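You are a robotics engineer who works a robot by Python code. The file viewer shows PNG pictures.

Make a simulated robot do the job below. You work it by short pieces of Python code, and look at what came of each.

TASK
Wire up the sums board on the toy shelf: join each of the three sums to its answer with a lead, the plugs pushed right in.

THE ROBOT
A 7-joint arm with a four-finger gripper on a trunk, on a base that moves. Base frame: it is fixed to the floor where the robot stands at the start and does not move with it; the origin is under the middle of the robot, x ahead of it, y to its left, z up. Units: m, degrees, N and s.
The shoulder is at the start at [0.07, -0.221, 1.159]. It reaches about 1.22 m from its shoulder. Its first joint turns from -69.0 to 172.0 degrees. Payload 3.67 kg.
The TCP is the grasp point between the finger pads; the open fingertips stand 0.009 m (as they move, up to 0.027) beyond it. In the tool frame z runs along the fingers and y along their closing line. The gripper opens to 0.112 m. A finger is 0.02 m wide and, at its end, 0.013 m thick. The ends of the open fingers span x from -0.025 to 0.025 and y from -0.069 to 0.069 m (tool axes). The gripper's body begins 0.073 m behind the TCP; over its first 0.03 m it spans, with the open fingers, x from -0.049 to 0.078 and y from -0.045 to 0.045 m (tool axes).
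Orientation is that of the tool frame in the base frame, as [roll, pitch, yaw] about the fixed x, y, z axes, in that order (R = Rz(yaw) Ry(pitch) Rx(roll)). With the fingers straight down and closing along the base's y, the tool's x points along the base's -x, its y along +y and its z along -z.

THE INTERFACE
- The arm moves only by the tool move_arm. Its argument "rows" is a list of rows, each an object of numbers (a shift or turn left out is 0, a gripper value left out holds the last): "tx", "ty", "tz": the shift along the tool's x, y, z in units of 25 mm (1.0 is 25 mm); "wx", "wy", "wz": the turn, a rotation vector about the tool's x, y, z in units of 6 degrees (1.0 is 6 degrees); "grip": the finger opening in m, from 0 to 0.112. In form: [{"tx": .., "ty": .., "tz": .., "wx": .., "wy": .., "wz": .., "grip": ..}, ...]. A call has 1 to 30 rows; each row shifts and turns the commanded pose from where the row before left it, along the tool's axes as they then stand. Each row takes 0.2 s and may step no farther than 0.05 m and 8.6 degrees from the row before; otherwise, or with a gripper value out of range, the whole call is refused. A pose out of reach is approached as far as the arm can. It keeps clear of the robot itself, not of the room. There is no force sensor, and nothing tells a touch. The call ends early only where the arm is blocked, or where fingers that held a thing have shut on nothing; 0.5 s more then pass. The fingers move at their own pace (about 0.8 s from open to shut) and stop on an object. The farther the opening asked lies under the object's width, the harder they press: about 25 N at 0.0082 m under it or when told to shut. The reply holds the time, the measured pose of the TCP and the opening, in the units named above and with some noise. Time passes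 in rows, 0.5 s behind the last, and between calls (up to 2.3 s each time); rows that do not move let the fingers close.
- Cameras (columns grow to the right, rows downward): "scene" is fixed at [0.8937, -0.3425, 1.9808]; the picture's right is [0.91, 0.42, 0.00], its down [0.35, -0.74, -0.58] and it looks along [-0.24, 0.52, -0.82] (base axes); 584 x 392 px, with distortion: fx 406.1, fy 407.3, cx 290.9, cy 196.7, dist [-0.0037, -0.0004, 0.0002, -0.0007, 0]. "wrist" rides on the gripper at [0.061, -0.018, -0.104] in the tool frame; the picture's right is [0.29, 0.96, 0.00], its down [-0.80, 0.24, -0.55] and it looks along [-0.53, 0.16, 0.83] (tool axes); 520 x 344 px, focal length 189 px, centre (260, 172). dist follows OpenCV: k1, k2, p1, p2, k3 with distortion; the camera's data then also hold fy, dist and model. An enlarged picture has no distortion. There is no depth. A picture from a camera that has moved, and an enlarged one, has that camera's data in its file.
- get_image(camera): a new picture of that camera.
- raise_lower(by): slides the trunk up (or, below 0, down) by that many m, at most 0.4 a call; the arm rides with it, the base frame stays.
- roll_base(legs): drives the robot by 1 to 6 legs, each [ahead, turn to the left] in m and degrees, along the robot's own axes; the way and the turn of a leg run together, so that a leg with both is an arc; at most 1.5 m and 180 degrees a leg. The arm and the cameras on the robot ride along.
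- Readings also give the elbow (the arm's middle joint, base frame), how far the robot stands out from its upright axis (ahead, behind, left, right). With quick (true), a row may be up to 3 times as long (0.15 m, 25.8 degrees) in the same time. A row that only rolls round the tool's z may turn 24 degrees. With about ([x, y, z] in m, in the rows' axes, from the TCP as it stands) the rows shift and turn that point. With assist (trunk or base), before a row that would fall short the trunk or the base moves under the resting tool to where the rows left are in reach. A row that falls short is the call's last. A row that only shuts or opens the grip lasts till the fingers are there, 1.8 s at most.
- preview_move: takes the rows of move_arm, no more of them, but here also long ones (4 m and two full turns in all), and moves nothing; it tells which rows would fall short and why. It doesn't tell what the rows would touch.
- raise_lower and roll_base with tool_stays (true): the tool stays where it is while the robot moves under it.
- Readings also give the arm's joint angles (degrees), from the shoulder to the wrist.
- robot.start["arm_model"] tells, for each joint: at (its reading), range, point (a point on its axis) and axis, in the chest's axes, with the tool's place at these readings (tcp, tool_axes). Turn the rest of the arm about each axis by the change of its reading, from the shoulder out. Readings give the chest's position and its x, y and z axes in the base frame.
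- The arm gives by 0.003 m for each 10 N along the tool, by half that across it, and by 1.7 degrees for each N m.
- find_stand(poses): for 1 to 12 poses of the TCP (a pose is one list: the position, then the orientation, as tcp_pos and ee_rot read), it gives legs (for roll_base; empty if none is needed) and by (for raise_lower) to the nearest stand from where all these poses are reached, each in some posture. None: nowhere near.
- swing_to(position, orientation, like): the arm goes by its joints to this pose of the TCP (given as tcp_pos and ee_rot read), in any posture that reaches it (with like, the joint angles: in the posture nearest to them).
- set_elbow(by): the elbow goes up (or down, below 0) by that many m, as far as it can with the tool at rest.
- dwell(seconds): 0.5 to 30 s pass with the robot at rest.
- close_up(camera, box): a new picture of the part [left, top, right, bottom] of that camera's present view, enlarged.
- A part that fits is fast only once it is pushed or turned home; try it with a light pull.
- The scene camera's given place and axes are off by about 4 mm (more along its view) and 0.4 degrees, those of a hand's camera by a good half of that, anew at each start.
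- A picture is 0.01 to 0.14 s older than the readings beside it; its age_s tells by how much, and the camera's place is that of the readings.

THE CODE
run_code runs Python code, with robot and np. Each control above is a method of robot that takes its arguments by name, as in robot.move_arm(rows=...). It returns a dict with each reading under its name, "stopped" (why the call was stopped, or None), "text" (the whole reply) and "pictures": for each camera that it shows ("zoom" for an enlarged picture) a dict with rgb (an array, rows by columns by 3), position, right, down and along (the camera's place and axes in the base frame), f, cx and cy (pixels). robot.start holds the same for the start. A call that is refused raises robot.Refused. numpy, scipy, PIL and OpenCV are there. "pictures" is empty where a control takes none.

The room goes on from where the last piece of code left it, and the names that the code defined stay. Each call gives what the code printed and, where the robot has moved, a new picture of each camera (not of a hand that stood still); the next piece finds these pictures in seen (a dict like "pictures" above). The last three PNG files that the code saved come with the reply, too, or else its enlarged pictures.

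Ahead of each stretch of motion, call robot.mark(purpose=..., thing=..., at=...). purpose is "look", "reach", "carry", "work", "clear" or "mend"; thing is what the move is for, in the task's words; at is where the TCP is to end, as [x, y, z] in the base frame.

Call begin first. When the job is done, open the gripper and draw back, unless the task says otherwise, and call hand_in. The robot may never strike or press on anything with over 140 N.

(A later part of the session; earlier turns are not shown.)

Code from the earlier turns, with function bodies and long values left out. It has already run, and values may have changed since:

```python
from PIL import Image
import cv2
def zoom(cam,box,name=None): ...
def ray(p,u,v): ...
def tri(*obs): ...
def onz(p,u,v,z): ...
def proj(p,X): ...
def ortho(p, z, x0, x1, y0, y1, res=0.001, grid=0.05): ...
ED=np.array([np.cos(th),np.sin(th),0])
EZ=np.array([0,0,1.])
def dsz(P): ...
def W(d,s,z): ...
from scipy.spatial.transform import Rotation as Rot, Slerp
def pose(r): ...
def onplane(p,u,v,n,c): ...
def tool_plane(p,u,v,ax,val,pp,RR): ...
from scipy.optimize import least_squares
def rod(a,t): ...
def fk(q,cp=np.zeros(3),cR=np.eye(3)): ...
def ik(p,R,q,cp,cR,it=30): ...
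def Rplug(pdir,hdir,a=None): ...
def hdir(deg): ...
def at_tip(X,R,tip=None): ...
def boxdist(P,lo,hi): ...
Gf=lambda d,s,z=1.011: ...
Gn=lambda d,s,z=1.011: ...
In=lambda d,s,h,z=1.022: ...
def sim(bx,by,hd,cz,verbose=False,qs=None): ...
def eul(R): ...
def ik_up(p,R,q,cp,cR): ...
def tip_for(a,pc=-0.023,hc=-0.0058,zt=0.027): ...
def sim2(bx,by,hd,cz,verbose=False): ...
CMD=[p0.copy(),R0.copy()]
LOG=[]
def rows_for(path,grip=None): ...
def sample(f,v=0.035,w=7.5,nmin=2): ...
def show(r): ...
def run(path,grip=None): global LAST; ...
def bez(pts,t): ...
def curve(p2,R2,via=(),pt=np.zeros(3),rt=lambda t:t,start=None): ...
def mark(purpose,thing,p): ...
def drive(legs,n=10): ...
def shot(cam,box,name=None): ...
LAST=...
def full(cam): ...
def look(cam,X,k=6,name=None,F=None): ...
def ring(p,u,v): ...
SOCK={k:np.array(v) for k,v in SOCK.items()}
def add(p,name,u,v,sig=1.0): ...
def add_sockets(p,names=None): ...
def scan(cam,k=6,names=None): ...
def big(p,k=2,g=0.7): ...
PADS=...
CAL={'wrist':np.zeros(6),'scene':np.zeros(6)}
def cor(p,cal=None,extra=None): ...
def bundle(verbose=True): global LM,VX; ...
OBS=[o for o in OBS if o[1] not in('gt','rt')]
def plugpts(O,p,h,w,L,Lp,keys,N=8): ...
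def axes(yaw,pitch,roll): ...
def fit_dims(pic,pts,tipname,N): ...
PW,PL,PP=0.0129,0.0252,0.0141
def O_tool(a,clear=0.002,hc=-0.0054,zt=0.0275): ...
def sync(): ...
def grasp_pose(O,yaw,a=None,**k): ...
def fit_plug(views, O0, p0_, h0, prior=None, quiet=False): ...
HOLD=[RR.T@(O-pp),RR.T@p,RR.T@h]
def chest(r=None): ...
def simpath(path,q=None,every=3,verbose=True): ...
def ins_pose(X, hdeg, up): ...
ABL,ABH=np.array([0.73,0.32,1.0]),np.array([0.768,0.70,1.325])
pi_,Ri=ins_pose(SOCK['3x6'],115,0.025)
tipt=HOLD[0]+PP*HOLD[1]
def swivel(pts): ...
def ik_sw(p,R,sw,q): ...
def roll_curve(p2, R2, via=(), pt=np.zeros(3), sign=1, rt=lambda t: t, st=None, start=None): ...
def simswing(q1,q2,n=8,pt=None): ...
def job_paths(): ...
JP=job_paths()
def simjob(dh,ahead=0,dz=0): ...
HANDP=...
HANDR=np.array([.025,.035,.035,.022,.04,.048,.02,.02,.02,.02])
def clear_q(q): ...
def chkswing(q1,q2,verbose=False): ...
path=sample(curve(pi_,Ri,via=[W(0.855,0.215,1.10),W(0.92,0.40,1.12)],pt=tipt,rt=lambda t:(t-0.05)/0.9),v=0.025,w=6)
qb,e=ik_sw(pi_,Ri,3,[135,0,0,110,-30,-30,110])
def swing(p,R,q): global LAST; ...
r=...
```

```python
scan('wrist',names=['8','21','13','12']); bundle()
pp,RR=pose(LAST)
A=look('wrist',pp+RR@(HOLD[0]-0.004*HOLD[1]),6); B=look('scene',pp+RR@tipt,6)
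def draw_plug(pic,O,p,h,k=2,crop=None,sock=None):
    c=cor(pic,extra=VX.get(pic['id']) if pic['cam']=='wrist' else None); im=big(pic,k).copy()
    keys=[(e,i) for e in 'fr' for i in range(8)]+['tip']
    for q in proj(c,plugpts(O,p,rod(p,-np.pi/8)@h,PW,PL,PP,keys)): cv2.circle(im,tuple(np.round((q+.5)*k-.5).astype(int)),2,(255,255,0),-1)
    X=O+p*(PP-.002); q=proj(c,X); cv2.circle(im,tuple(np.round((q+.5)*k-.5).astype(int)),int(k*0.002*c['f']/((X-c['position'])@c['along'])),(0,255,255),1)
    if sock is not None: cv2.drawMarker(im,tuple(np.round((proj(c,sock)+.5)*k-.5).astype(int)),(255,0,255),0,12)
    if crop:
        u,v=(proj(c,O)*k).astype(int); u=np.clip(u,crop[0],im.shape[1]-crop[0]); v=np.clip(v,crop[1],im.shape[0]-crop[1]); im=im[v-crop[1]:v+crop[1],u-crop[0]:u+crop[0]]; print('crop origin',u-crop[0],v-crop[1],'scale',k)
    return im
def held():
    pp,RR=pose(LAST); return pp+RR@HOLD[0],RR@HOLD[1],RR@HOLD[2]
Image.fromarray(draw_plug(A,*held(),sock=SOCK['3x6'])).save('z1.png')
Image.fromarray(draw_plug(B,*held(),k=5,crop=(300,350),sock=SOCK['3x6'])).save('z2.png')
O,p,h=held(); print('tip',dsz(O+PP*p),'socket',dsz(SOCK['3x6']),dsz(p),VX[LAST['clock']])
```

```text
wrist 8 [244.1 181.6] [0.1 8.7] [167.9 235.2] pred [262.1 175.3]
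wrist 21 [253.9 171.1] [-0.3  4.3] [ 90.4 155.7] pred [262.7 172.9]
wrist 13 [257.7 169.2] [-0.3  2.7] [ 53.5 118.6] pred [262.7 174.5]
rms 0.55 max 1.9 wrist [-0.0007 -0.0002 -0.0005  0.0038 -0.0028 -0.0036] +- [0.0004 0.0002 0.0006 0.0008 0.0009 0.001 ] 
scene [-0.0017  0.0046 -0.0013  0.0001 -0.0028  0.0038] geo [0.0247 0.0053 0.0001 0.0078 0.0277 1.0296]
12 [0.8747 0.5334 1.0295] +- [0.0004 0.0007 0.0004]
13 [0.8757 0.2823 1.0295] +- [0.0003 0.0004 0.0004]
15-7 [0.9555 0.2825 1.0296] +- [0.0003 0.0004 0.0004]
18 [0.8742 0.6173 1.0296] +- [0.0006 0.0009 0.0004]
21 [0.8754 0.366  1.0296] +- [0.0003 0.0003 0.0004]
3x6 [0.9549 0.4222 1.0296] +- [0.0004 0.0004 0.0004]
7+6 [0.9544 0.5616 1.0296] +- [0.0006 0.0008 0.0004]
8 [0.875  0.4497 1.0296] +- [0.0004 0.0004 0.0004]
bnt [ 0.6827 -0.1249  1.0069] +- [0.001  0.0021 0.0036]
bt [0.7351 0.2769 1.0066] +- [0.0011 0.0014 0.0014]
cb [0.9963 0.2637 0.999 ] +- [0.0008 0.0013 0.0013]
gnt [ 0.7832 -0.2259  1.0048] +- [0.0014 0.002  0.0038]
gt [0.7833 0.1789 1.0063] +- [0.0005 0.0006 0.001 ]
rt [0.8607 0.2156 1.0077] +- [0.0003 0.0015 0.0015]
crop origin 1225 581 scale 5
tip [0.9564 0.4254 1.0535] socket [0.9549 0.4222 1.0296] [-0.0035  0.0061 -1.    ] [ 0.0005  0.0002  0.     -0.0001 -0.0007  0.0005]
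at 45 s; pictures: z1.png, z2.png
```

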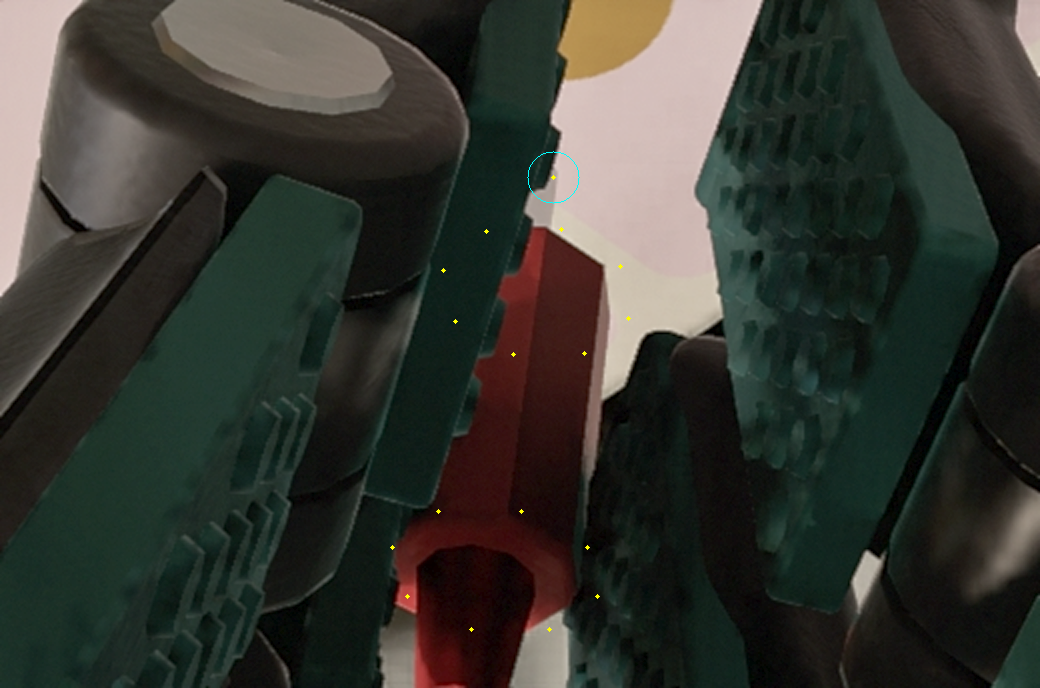

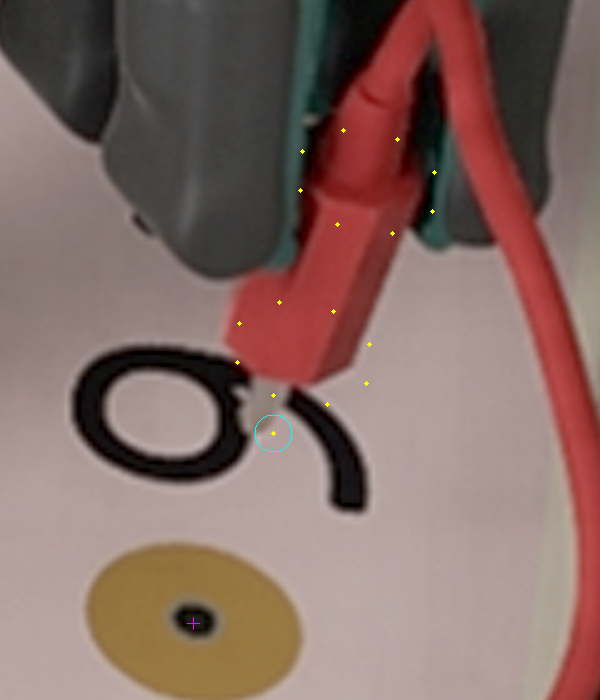

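```python
def proj_ring(p,X,r=0.0117):
    K=np.array([[p['f'],0,p['cx']],[0,p['f'],p['cy']],[0,0,1]])@np.array([p['right'],p['down'],p['along']])
    h1,h2,h3=K[:,0],K[:,1],K@(X-p['position']); c=r*r*(h1*h1[2]+h2*h2[2])-h3*h3[2]; return c[:2]/c[2]
def bundle(verbose=True):
    global LM,VX
    names=sorted({o[1] for o in OBS}); names=[n for n in names if len({(o[0]['cam'],o[0]['id'] if o[0]['cam']=='wrist' else 0) for o in OBS if o[1]==n})>1 or n in SOCK]
    ids=sorted({o[0]['id'] for o in OBS if o[0]['cam']=='wrist'})
    X0=[SOCK[n] if n in SOCK else tri(*[(o[0],o[2],o[3]) for o in OBS if o[1]==n])[0] for n in names]
    def un(x):
        return {'wrist':x[:6],'scene':x[6:12]},x[12:18],dict(zip(names,x[18:18+3*len(names)].reshape(-1,3))),dict(zip(ids,x[18+3*len(names):].reshape(-1,6)))
    def f(x):
        cal,(xo,xi,dy,z0,z1,zb),L,E=un(x); r=[]
        for p,n,u,v,s in OBS:
            if n in L: r+=list(((proj_ring if n in SOCK else proj)(cor(p,cal,E[p['id']] if p['cam']=='wrist' else None),L[n])-[u,v])/s)
        for p,u,v,sx,k,sy,st in PADS:
            T=np.array([sx*(xo if k=='o' else xi),sy*((0.0561,0.01805)[st]+dy),(z0,z1)[st]])
            r+=list((proj(cor(p,cal),p['pose'][0]+p['pose'][1]@T)-[u/2,v/2])/2.0)
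        r+=list(cal['wrist'][:3]/0.002)+list(cal['wrist'][3:]/0.004)+list(cal['scene'][:3]/0.004)+list(cal['scene'][3:]/0.007)
        r+=[(xo-.0247)/.0005,(xi-.0052)/.0005,dy/.0005,(z0-.0088)/.0006,(z1-.026)/.0015]
        r+=[(L[n][2]-zb)/.0001 for n in SOCK]
        for e in E.values(): r+=list(e[:3]/0.0003)+list(e[3:]/0.001)
        return np.array(r)
    x0=np.r_[CAL['wrist'],CAL['scene'],.025,.005,0,.009,.026,1.03,np.ravel(X0),np.zeros(6*len(ids))]
    s=least_squares(f,x0,x_scale=0.001,loss='soft_l1',f_scale=2,max_nfev=12); cal,g,LM,VX=un(s.x); CAL.update(cal)
    sd=np.sqrt(np.diag(np.linalg.inv(s.jac.T@s.jac))); sdu=un(sd)
    for n in SOCK: SOCK[n]=LM[n].copy()
    print('rms',np.sqrt(np.mean(s.fun**2)).round(2),'max',abs(s.fun).max().round(1),'wrist',cal['wrist'],'+-',sdu[0]['wrist'],'\nscene',cal['scene'],'geo',g,'\nlast view',VX[ids[-1]])
    if verbose:
        for n in names: print(n,dsz(LM[n]),'+-',sdu[2][n])
bundle(); print(VX)
wp={('f',0):(546,228),('f',1):(603,266),('f',2):(609,318),('r',0):(508,517),('r',1):(573,555),('r',2):(578,596)}
sp={('f',4):(312,385),('f',5):(257,376),('f',6):(222,341),('f',3):(352,364),('r',4):(378,208),'tip':(260,417)}
sp={k:(v[0]+1225-2,v[1]+581-2) for k,v in sp.items()}
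O,p,h=fit_plug([(A,wp,2),(B,sp,5)],*held())
print('tip',dsz(O+PP*p),'socket',dsz(SOCK['3x6']))
```

```text
rms 0.56 max 2.0 wrist [-0.0005 -0.0002 -0.0009  0.0033 -0.0031 -0.0035] +- [0.0004 0.0002 0.0006 0.0009 0.0009 0.001 ] 
scene [-0.0023  0.0048 -0.001  -0.0001 -0.003   0.0032] geo [0.0247 0.0053 0.0001 0.0076 0.0275 1.03  ] 
last view [ 0.0003  0.0002  0.0001 -0.0003 -0.0006  0.001 ]
12 [0.875 0.533 1.03 ] +- [0.0004 0.0007 0.0004]
13 [0.8758 0.2821 1.03  ] +- [0.0003 0.0004 0.0004]
15-7 [0.9556 0.2823 1.03  ] +- [0.0003 0.0004 0.0004]
18 [0.8745 0.6168 1.03  ] +- [0.0006 0.0009 0.0004]
21 [0.8756 0.3657 1.03  ] +- [0.0003 0.0003 0.0004]
3x6 [0.9551 0.4218 1.03  ] +- [0.0004 0.0004 0.0004]
7+6 [0.9547 0.5611 1.03  ] +- [0.0006 0.0008 0.0004]
8 [0.8753 0.4493 1.0301] +- [0.0003 0.0004 0.0004]
bnt [ 0.6826 -0.1248  1.0071] +- [0.001  0.0021 0.0036]
bt [0.7353 0.2766 1.007 ] +- [0.0011 0.0014 0.0014]
cb [0.9964 0.2634 0.9993] +- [0.0008 0.0013 0.0013]
gnt [ 0.7831 -0.226   1.0052] +- [0.0014 0.002  0.0038]
gt [0.7834 0.1786 1.0068] +- [0.0005 0.0006 0.001 ]
rt [0.8607 0.2154 1.0079] +- [0.0003 0.0015 0.0015]
{0.0: array([-0.0001,  0.0001, -0.    , -0.0002,  0.0004,  0.0004]), 3.6: array([ 0.0004,  0.0002, -0.0001, -0.0006, -0.0008, -0.0011]), 32.9: array([ 0.    , -0.0003, -0.    , -0.0011, -0.0005,  0.0006]), 35.2: array([ 0.0002, -0.0006, -0.0001,  0.0004,  0.0003, -0.0005]), 36.6: array([-0.0004,  0.0003,  0.0002,  0.001 ,  0.0007,  0.0005]), 40.1: array([-0.0005,  0.    , -0.    , -0.0002,  0.0009,  0.0003]), 44.6: array([ 0.0003,  0.0002,  0.0001, -0.0003, -0.0006,  0.001 ])}
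O [0.9546 0.4257 1.0693] p [-0.0142  0.004  -0.9999] | tool O [-0.0123 -0.0022  0.0409] tip [-0.0074 -0.0025  0.0541] a 20.4 side -1.1 roll 1.9 res 2.6 sd [0.0001 0.0001 0.0002 0.0054 0.0052 0.0123]
tip [0.9544 0.4258 1.0552] socket [0.9551 0.4218 1.03  ]
at 45 s; pictures: none, as the robot has not moved
```

```python
def set_hold(O,p,h):
    global HOLD,tipt
    pp,RR=pose(LAST); HOLD=[RR.T@(O-pp),RR.T@p,RR.T@h]; tipt=HOLD[0]+PP*HOLD[1]
set_hold(O,p,h); sync()
p2,R2=ins_pose(SOCK['3x6'],115,0.004)
mark('carry','red lead, plug to the 3 x 6 socket',p2)
r=run(sample(curve(p2,R2,via=[p2+0.008*EZ]),v=0.01))
pp,RR=pose(LAST)
A=look('wrist',pp+RR@(HOLD[0]-0.004*HOLD[1]),6); B=look('scene',pp+RR@tipt,6)
Image.fromarray(draw_plug(A,*held(),sock=SOCK['3x6'])).save('z1.png')
Image.fromarray(draw_plug(B,*held(),k=5,crop=(300,300),sock=SOCK['3x6'])).save('z2.png')
O,p,h=held(); print('tip-socket',dsz(O+PP*p-SOCK['3x6']),dsz(p))
```

```text
stopped None | tcp dsz [0.9453 0.4452 1.0825] err mm [-0.1 -0.5  0.3] rot err [-0.09 -0.16  0.09] gap 0.014
 q [134.2, -0.5, 3.6, 108.3, -44.1, -33.8, 131.8] elbow [0.7   0.384 1.708] chest [0.1217, 0.402, 1.3678] t 45.8
crop origin 1220 634 scale 5
tip-socket [ 0.0001 -0.0005  0.0044] [ 0.0028 -0.0016 -1.    ]
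at 46 s; pictures: scene, wrist, z1.png, z2.png
```

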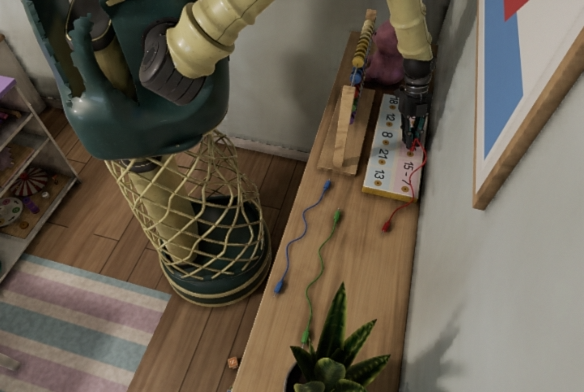

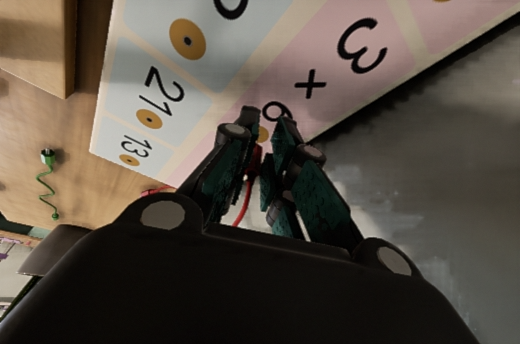

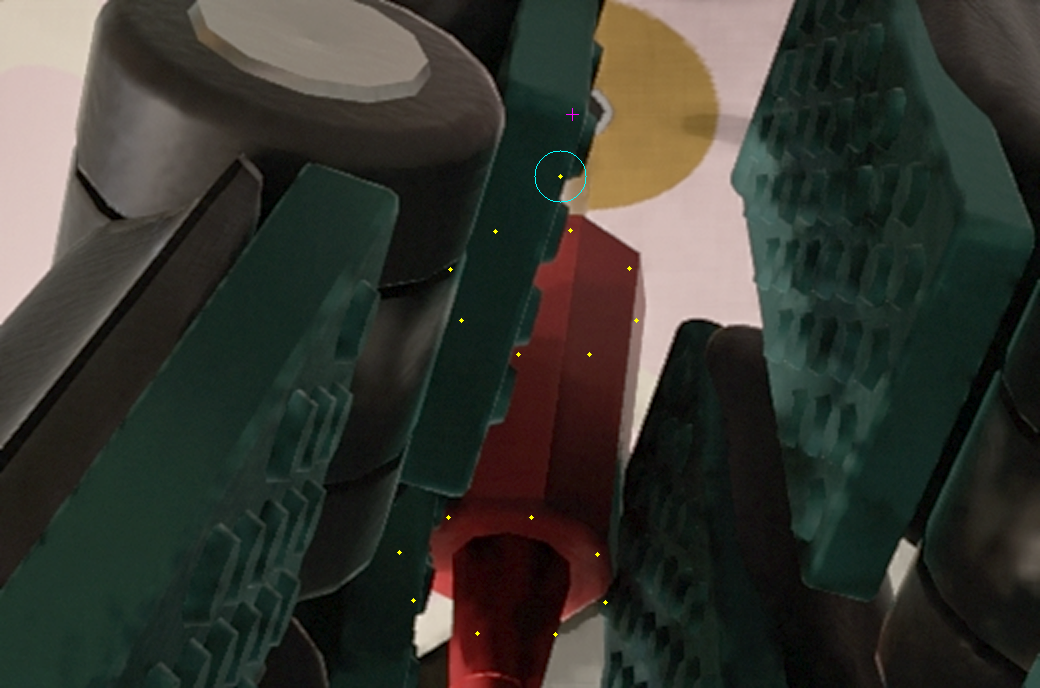

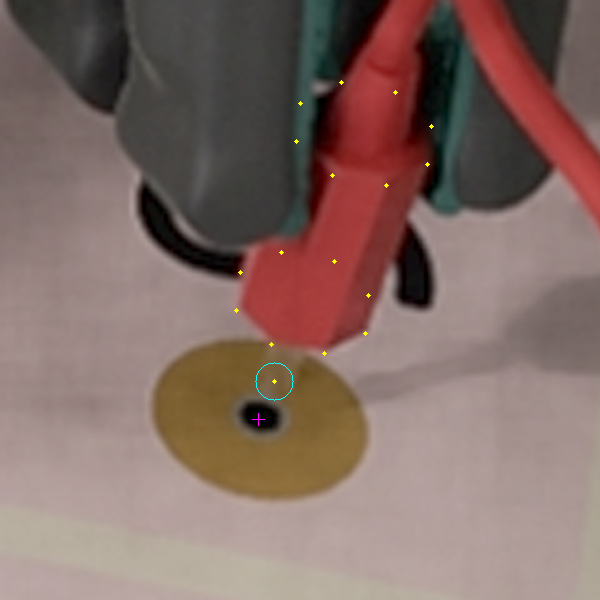

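```python
def localise():
    i=LAST['clock']; ob=[o for o in OBS if o[0]['cam']=='wrist' and o[0]['id']==i and o[1] in SOCK]
    def f(e): return np.r_[np.ravel([(proj_ring(cor(p,extra=e),SOCK[n])-[u,v])/s for p,n,u,v,s in ob]),e[:3]/.0004,e[3:]/.001]
    s=least_squares(f,np.zeros(6),x_scale=1e-3); VX[i]=s.x; print('view',s.x,'res',abs(s.fun).max().round(1))
def true_pose():
    pp,RR=pose(LAST); e=VX.get(LAST['clock'],np.zeros(6)); c=pp+RR@[.061,-.018,-.104]; D=Rot.from_rotvec(e[3:]).as_matrix()
    return c+e[:3]+D@(pp-c),D@RR
def held():
    pp,RR=true_pose(); return pp+RR@HOLD[0],RR@HOLD[1],RR@HOLD[2]
def set_hold(O,p,h):
    global HOLD,tipt
    pp,RR=true_pose(); HOLD=[RR.T@(O-pp),RR.T@p,RR.T@h]; tipt=HOLD[0]+PP*HOLD[1]; print('hold',HOLD[0],HOLD[1],'corner clearance',round(HOLD[1]@(HOLD[0]-[.0247,0,.027]),4))
def sync(): CMD[0],CMD[1]=true_pose()
scan('wrist',names=['8','21','13']); localise()
wp={('f',0):(581,215),('f',1):(638,253),('f',2):(646,305),('r',0):(544,504),('r',1):(609,543),('r',2):(614,584)}
sp={('f',4):(327,347),('f',5):(273,338),('f',6):(240,304),('f',3):(366,327),('r',4):(388,176)}
sp={k:(v[0]+1220-2,v[1]+634-2) for k,v in sp.items()}
O,p,h=fit_plug([(A,wp,2),(B,sp,5)],*held()); set_hold(O,p,h)
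print('tip-socket',dsz(O+PP*p-SOCK['3x6']),dsz(p))
Image.fromarray(draw_plug(A,*held(),sock=SOCK['3x6'])).save('z1.png')
```

```text
wrist 8 [272.5 146.8] [ 0.5 11.3] [189.5 271. ] pred [261.3 173.4]
wrist 21 [270.5 157. ] [-0.  5.] [ 92.4 172.6] pred [263.6 174.3]
wrist 13 [268.  161.4] [-0.2  3. ] [ 52.  129.2] pred [263.  175.7]
view [ 0.0001 -0.0005  0.0001 -0.0002 -0.      0.0008] res 1.4
O [0.955  0.4222 1.0483] p [-0.0004  0.0003 -1.    ] | tool O [-0.0114 -0.002   0.0408] tip [-0.0065 -0.0023  0.054 ] a 20.5 side -1.2 roll -0.1 res 2.4 sd [0.0001 0.0001 0.0002 0.0055 0.0053 0.0124]
hold [-0.0109 -0.0018  0.0407] [ 0.3508 -0.0214  0.9362] corner clearance 0.0004
tip-socket [-0.0001  0.0004  0.0042] [-0.0004  0.0003 -1.    ]
at 46 s; pictures: z1.png
```

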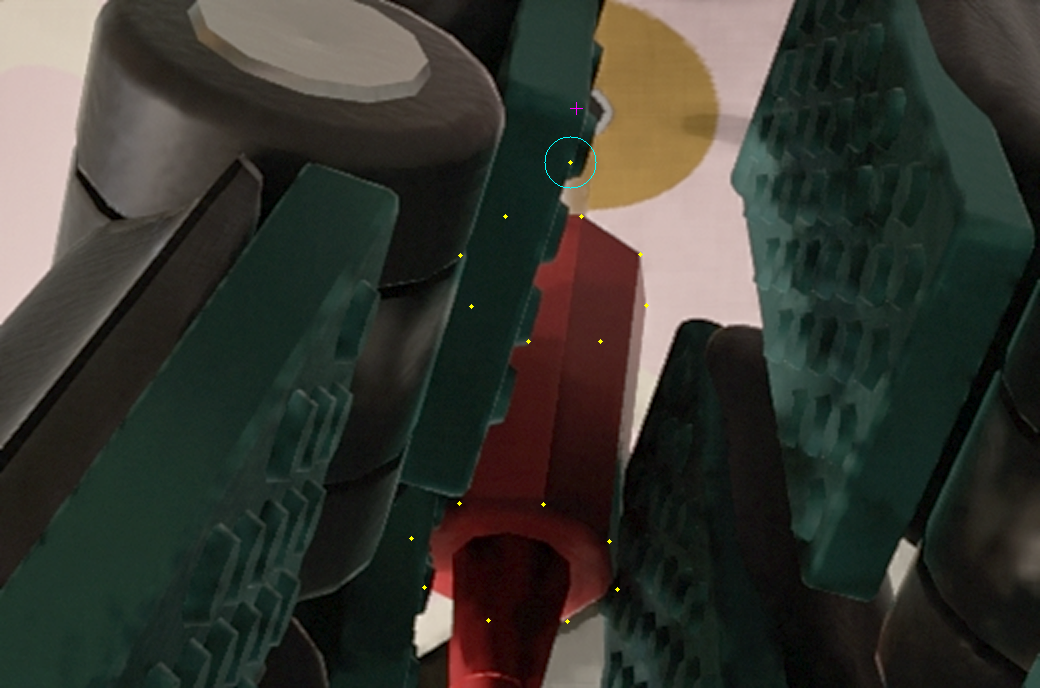

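```python
def line(dv,n):
    return [(CMD[0]+np.array(dv)*t,CMD[1].copy()) for t in np.linspace(0,1,n+1)[1:]]
def check(sock,names=None):
    global A,B
    scan('wrist',names=[n for n in (names or SOCK) if n!=sock and n not in FILLED]); localise()
    pp,RR=pose(LAST)
    A=look('wrist',pp+RR@(HOLD[0]+0.002*HOLD[1]),6); B=look('scene',pp+RR@tipt,6)
    Image.fromarray(draw_plug(A,*held(),sock=SOCK[sock])).save('z1.png')
    Image.fromarray(draw_plug(B,*held(),k=5,crop=(300,300),sock=SOCK[sock])).save('z2.png')
    O,p,h=held(); print('tip-socket',dsz(O+PP*p-SOCK[sock]),'front-socket',dsz(O-SOCK[sock]),'axis',dsz(p))
FILLED=set()
sync(); CMD0=CMD[0].copy()
tgt=CMD0+W(0.0001,-0.0004,-0.0215)
mark('work','red lead, plug into the 3 x 6 socket',tgt)
r=run([(CMD0+W(0.0001,-0.0004,-z/1000),CMD[1].copy()) for z in (2,4,6,9,12,15,18,20,21.5)])
check('3x6',['8','21','13'])
```

```text
stopped None | tcp dsz [0.9439 0.4461 1.0643] err mm [-1.5  1.8  3.2] rot err [-0.09 -0.26  0.02] gap 0.014
 q [132.5, -1.6, 2.8, 107.9, -44.1, -32.3, 132.4] elbow [0.705 0.4   1.691] chest [0.1213, 0.4016, 1.3678] t 47.8
wrist 8 [275.7 142.6] [ 1.3 13.2] [200.1 294.7] pred [262.1 176.4]
wrist 21 [272.2 151.7] [0.1 5.5] [ 89.8 184.8] pred [262.6 174.8]
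wrist 13 [268.7 155.3] [-0.3  3.2] [ 49.1 137.3] pred [260.9 174.7]
view [ 0.0001 -0.0005  0.0009 -0.0012 -0.0002  0.0006] res 2.1
crop origin 1211 629 scale 5
tip-socket [-0.0013  0.0011 -0.0131] front-socket [-0.0013  0.0011  0.001 ] axis [ 0.004  -0.0025 -1.    ]
at 48 s; pictures: scene, wrist, z1.png, z2.png
```

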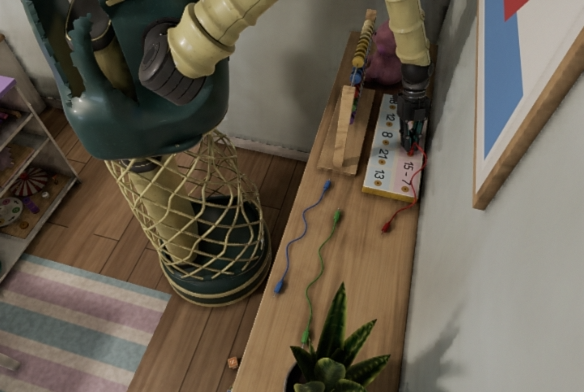

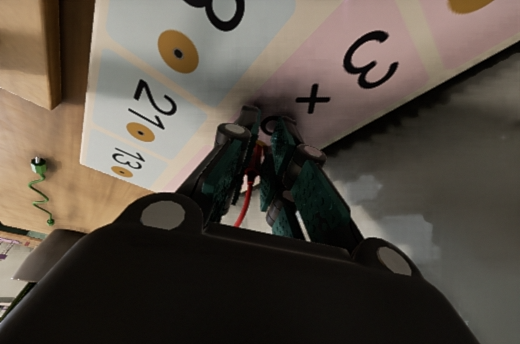

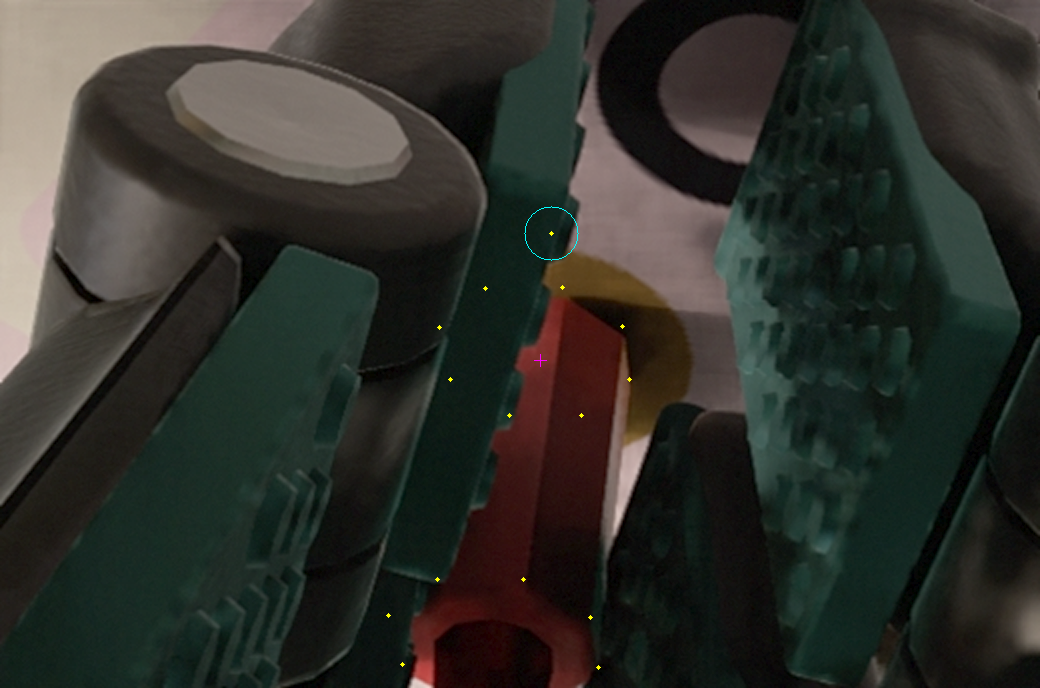

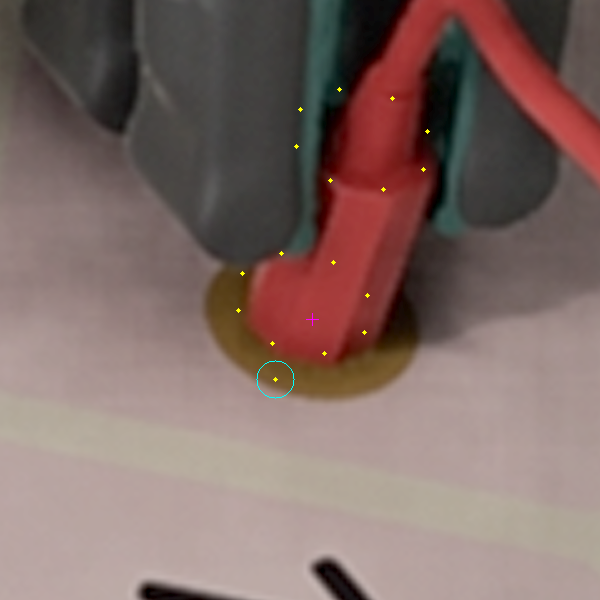

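```python
wp={('f',0):(565,299),('f',1):(622,337),('f',2):(629,390),('r',0):(528,591),('r',1):(593,628)}
sp={('f',4):(335,362),('f',5):(283,354),('f',6):(248,321),('f',3):(377,340),('r',4):(393,194)}
sp={k:(v[0]+1211-2,v[1]+629-2) for k,v in sp.items()}
O,p,h=fit_plug([(A,wp,2),(B,sp,5)],*held()); print('front-socket',dsz(O-SOCK['3x6']))
N1=look('scene',W(0.9,0.19,1.006),4); Image.fromarray(big(N1)).save('z1.png')
```

```text
O [0.9548 0.422  1.0309] p [ 0.0005 -0.0085 -1.    ] | tool O [-0.0129 -0.0015  0.0406] tip [-0.008  -0.0019  0.0538] a 20.3 side -1.6 roll -0.2 res 1.0 sd [0.0001 0.0001 0.0002 0.0059 0.0055 0.0144]
front-socket [-0.0003  0.0002  0.0009]
at 48 s; pictures: z1.png
```

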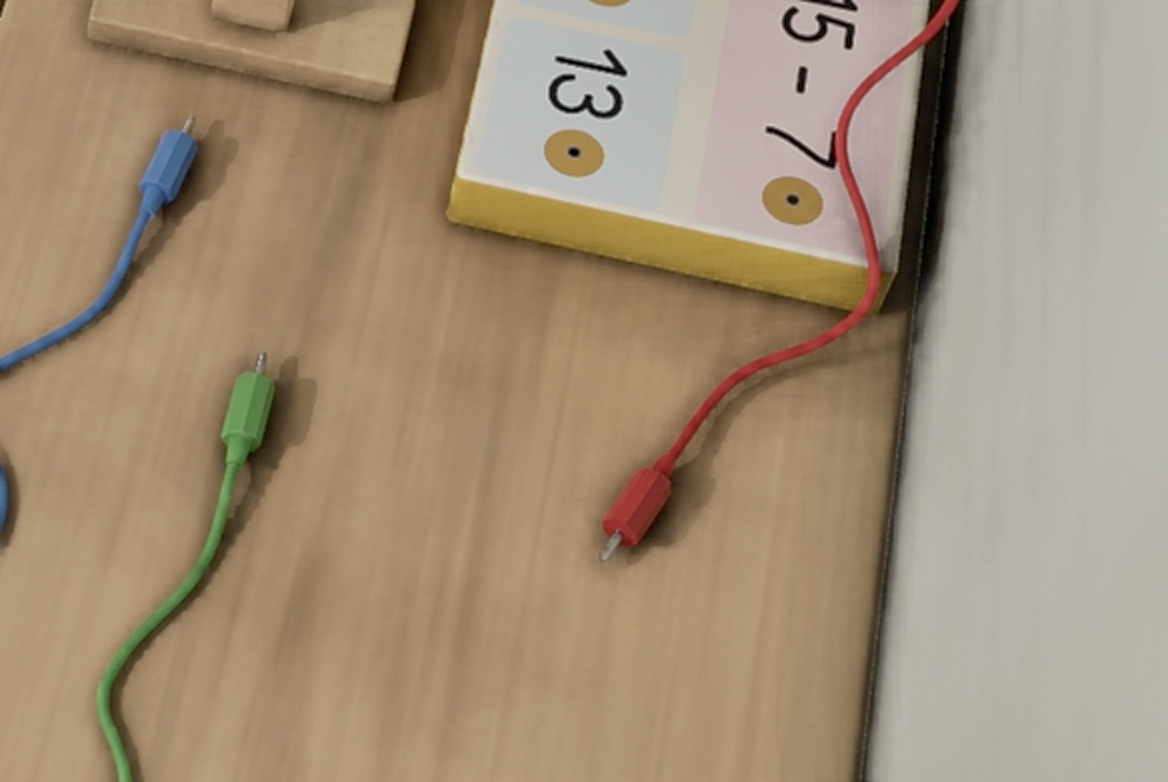

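```python
last=None
for p_,n,u,v,s in OBS:
    if p_['cam']=='wrist' and n in SOCK:
        pp,RR=p_['pose']; key=(p_['id'],tuple(p_['position']))
        if key!=last: print(p_['id'],n,RR.T@(p_['position']-pp),RR.T@p_['along'],RR.T@p_['right'])
        last=key
r=robot.get_image(camera='wrist'); print(r['text'],r['pictures']['wrist']['position'],A['position'])
```

```text
32.9 3x6 [ 0.0601 -0.0174 -0.1031] [-0.5283  0.1582  0.8342] [0.2872 0.9578 0.0001]
3.6 3x6 [ 0.0604 -0.0198 -0.1027] [-0.5286  0.1601  0.8336] [ 0.2891  0.9572 -0.0004]
0.0 15-7 [ 0.06   -0.0172 -0.1052] [-0.5296  0.1613  0.8326] [ 0.2893  0.9572 -0.0013]
35.2 3x6 [ 0.0598 -0.0175 -0.1037] [-0.5309  0.1579  0.8326] [0.2886 0.9574 0.0025]
36.6 13 [ 0.0615 -0.0181 -0.1045] [-0.5337  0.1588  0.8307] [0.2886 0.9574 0.0024]
40.1 3x6 [ 0.0601 -0.0173 -0.1055] [-0.528   0.1601  0.8341] [ 0.2893  0.9573 -0.0007]
44.6 8 [ 0.0605 -0.0194 -0.1039] [-0.5308  0.1584  0.8325] [0.2877 0.9577 0.0012]
45.8 8 [ 0.0615 -0.0185 -0.1041] [-0.5304  0.1587  0.8328] [0.2878 0.9577 0.0007]
47.8 8 [ 0.0606 -0.0179 -0.1033] [-0.5317  0.158   0.8321] [0.2887 0.9575 0.0027]
taken [0.7882 0.66   1.139 ] [0.7882 0.66   1.139 ]
at 48 s; pictures: none, as the robot has not moved
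```

```python
CT=np.array([0.0606,-0.0181,-0.1039]); al=np.array([-0.5302,0.1595,0.8327]); al/=np.linalg.norm(al); ri=np.array([0.2885,0.9574,0.0003]); ri-=al*(al@ri); ri/=np.linalg.norm(ri); CR=np.stack([ri,np.cross(al,ri),al],1)
_fc={}
def true_pose():
    i=LAST['clock']
    if i not in _fc: _fc[i]=full('wrist')
    F=_fc[i]; e=VX.get(i,np.zeros(6))
    Rc=Rot.from_matrix(np.stack([F['right'],F['down'],F['along']],1)).as_matrix()
    RR=Rot.from_rotvec(e[3:]).as_matrix()@Rc@CR.T
    return F['position']+e[:3]-RR@CT,RR
set_hold(O,p,h)
G=look('wrist',W(0.783,0.165,1.006),6); Bl=look('scene',W(0.68,-0.11,1.006),6)
Image.fromarray(big(G)).save('z1.png'); Image.fromarray(big(Bl,4)[400:1200,700:1600]).save('z2.png')
pp,RR=true_pose()
Fg=look('wrist',pp+RR@[.02,0,.027],5); Image.fromarray(big(Fg,2,0.5)).save('z3.png')
```

```text
hold [-0.0118 -0.0012  0.0407] [ 0.3488 -0.0252  0.9369] corner clearance 0.0002
at 48 s; pictures: z1.png, z2.png, z3.png
```

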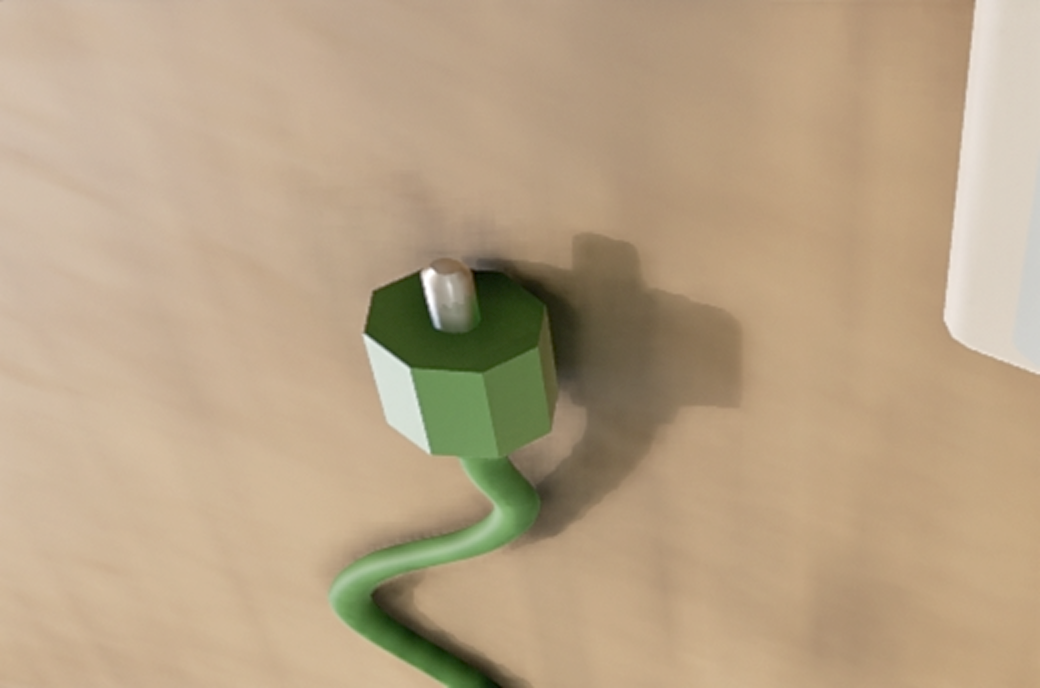

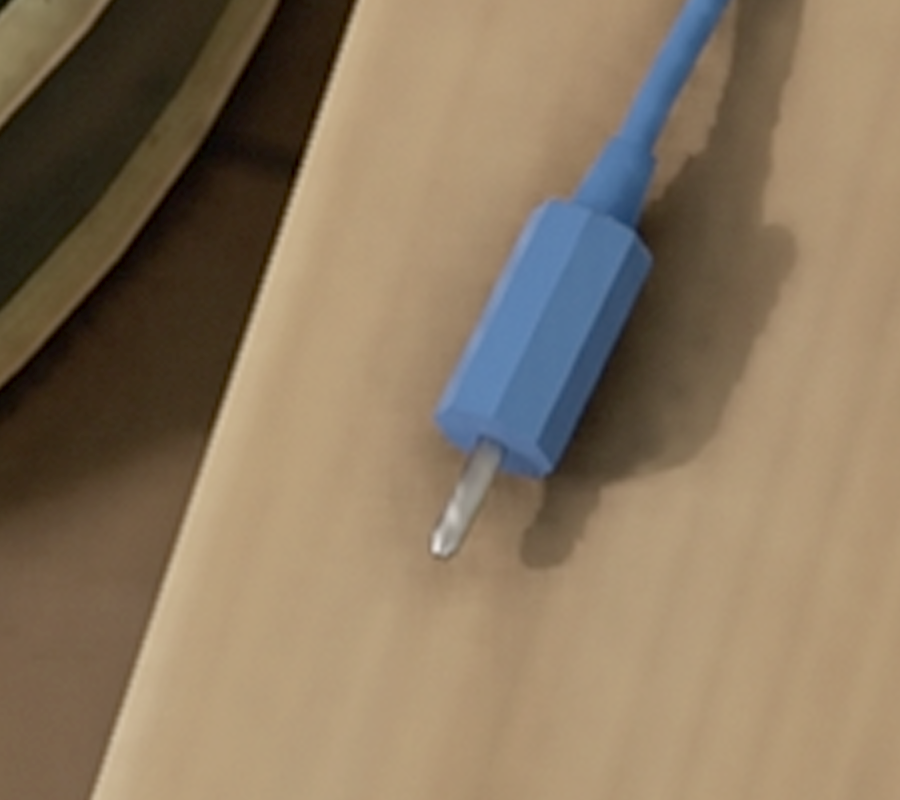

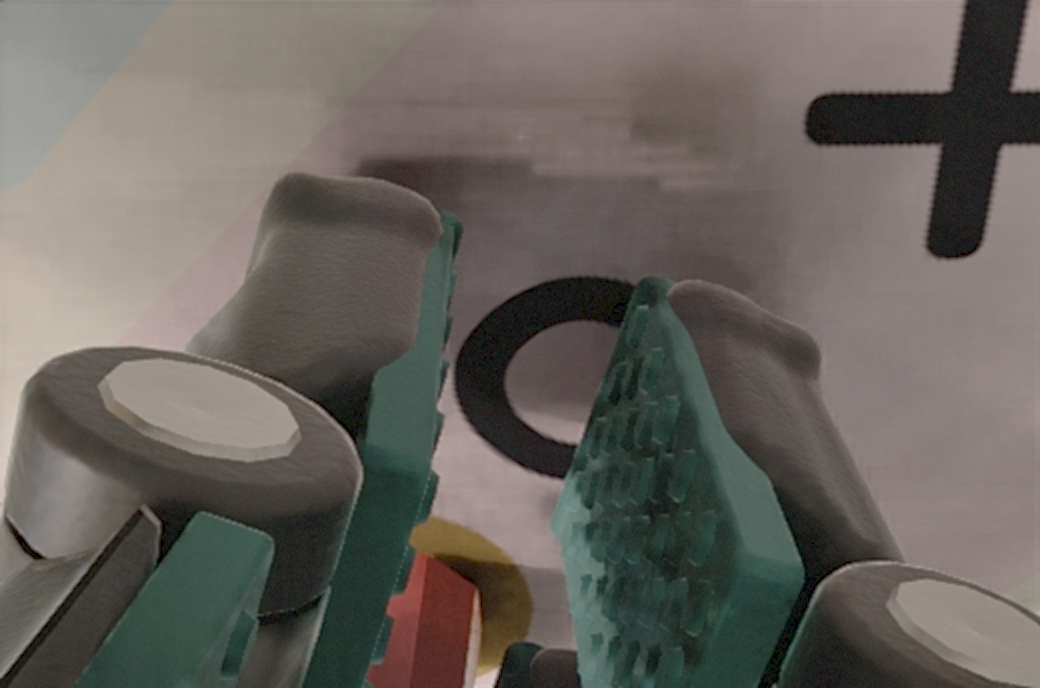

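```python
z_before=held()[0].copy()
mark('work','red lead, light pull on the plug in 3 x 6',CMD[0]+0.0058*EZ)
r=run(line(0.0058*EZ,3))
check('3x6',['8','21','13']); print('moved',dsz(held()[0]-z_before))
```

```text
stopped None | tcp dsz [0.9441 0.4459 1.0644] err mm [-1.3  1.6 -2.5] rot err [ 0.05 -0.09  0.09] gap 0.014
 q [132.6, -1.3, 2.9, 107.9, -43.9, -32.3, 132.1] elbow [0.705 0.395 1.693] chest [0.1221, 0.402, 1.3676] t 48.6
wrist 8 [281.8 165.8] [ 1.2 13.1] [200.4 294.9] pred [262.  176.3]
wrist 21 [277.1 167.6] [0.2 5.5] [ 89.6 183.4] pred [262.8 175.3]
wrist 13 [273.  169.3] [-0.2  3.3] [ 49.4 137.6] pred [261.3 176.9]
view [-0.0012 -0.0001 -0.0002  0.0004  0.0009 -0.0004] res 2.9
crop origin 1205 640 scale 5
tip-socket [-0.0003  0.0001 -0.0135] front-socket [-0.0003  0.0002  0.0006] axis [-0.0029 -0.005  -1.    ]
moved [ 0.0001  0.     -0.0003]
at 49 s; pictures: scene, wrist, z1.png, z2.png
```

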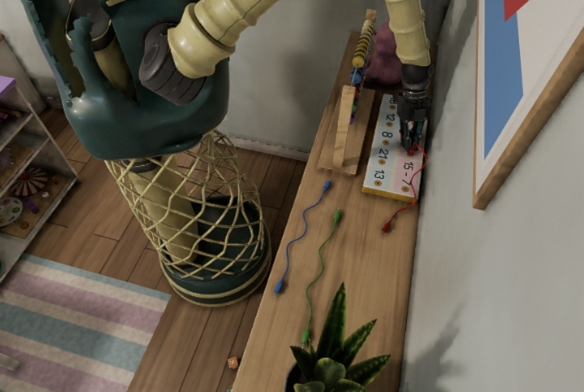

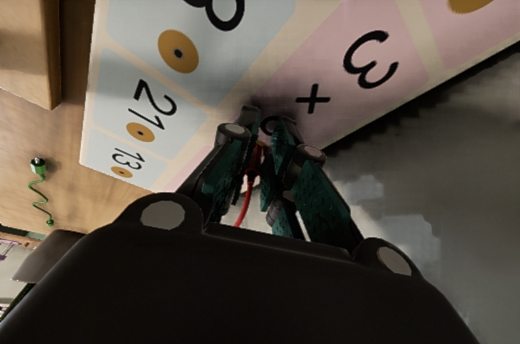

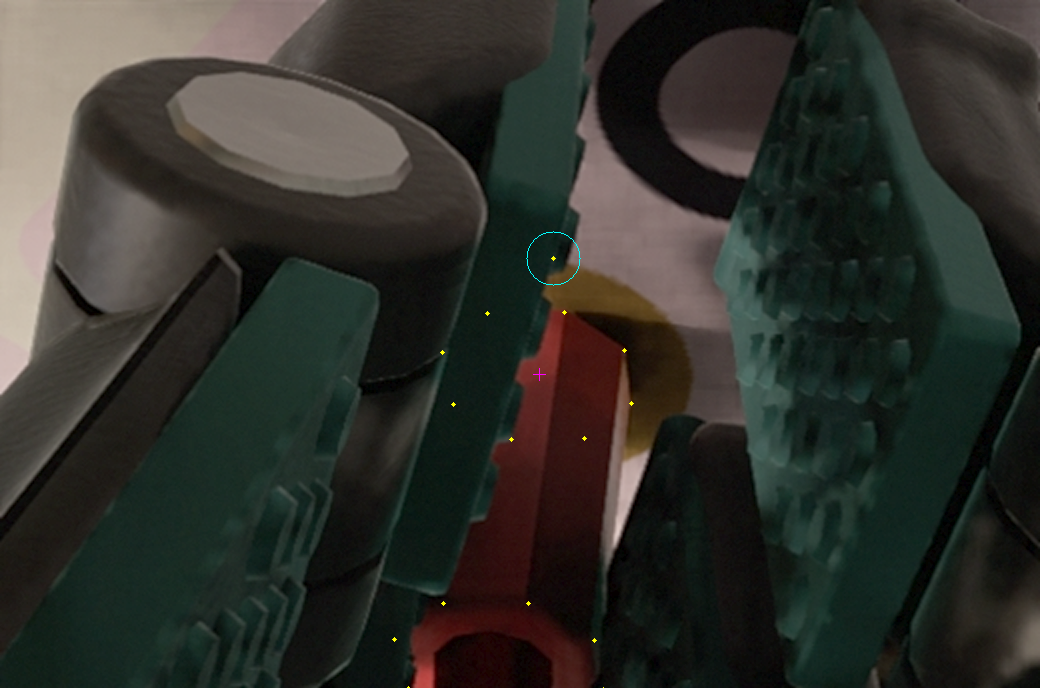

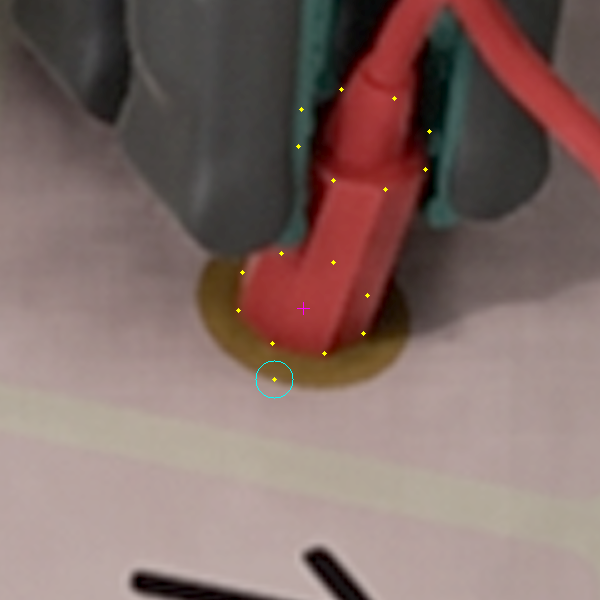

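```python
FILLED.add('3x6')
N1=look('scene',W(0.93,0.15,1.006),6); c=cor(N1)
Image.fromarray(big(N1,4)[400:1200,700:1600]).save('z1.png')
pp,RR=true_pose()
Hd=look('scene',pp+RR@[-0.02,0,-0.11],3.5); im=big(Hd,2,0.45); ch=cor(Hd)
for z in (-0.073,-0.103,-0.13,-0.16):
    cv2.drawMarker(im,tuple((proj(ch,pp+RR@[-.049,0,z])*2).astype(int)),(0,255,0),0,8)
Image.fromarray(im).save('z2.png')
```

```text
at 49 s; pictures: z1.png, z2.png
```

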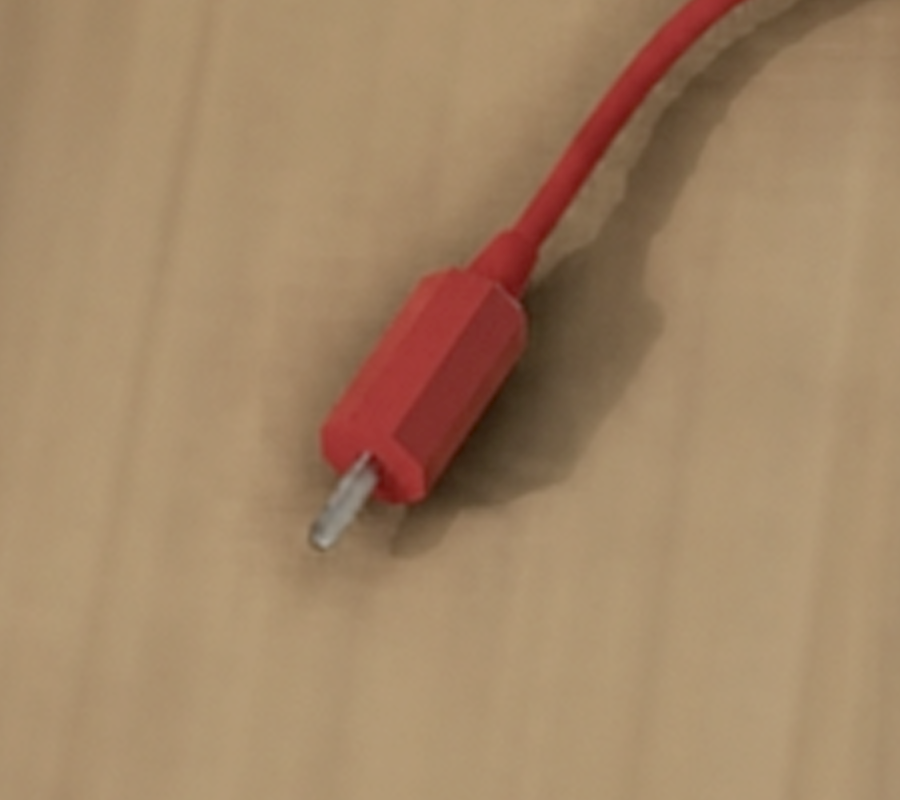

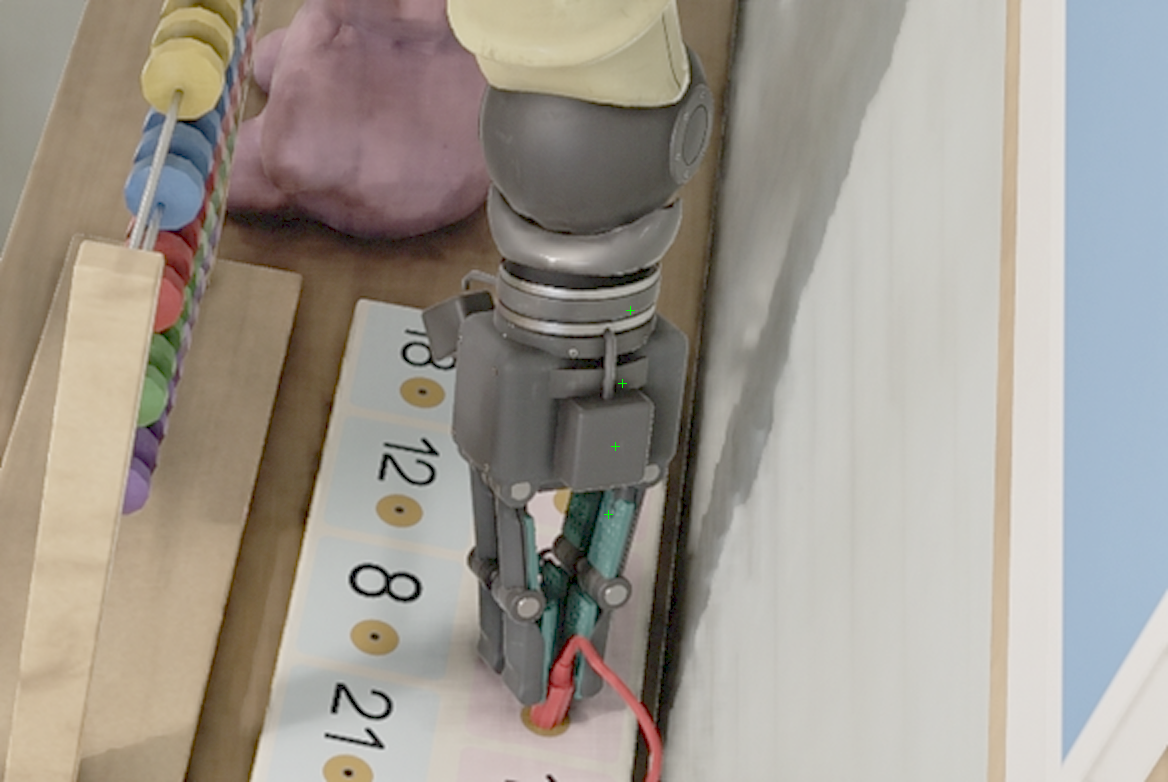

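```python
print('block',[tool_plane(ch,u/2,v/2,0,-0.049,pp,RR) for u,v in [(572,488),(647,478),(654,395),(581,403)]])
for z in (1.007,):
    P=[onz(c,(u+700)/4,(v+400)/4,z) for u,v in [(322,538),(371,463),(484,312),(522,242)]]
    print([dsz(q) for q in P]); dd=dsz(P[0]-P[2]); print(np.degrees(np.arctan2(dd[1],dd[0]))%360,[np.linalg.norm(q-P[1]) for q in P])
```

```text
block [array([-0.049 , -0.0168, -0.0873]), array([-0.049 ,  0.0151, -0.0871]), array([-0.049 ,  0.0139, -0.1231]), array([-0.049 , -0.0167, -0.124 ])]
[array([0.9141, 0.1287, 1.007 ]), array([0.918 , 0.1402, 1.007 ]), array([0.9277, 0.164 , 1.007 ]), array([0.9307, 0.1748, 1.007 ])]
248.85771530144217 [np.float64(0.012108939771081257), np.float64(0.0), np.float64(0.02575371962550889), np.float64(0.03686320785460985)]
at 49 s; pictures: none, as the robot has not moved
```

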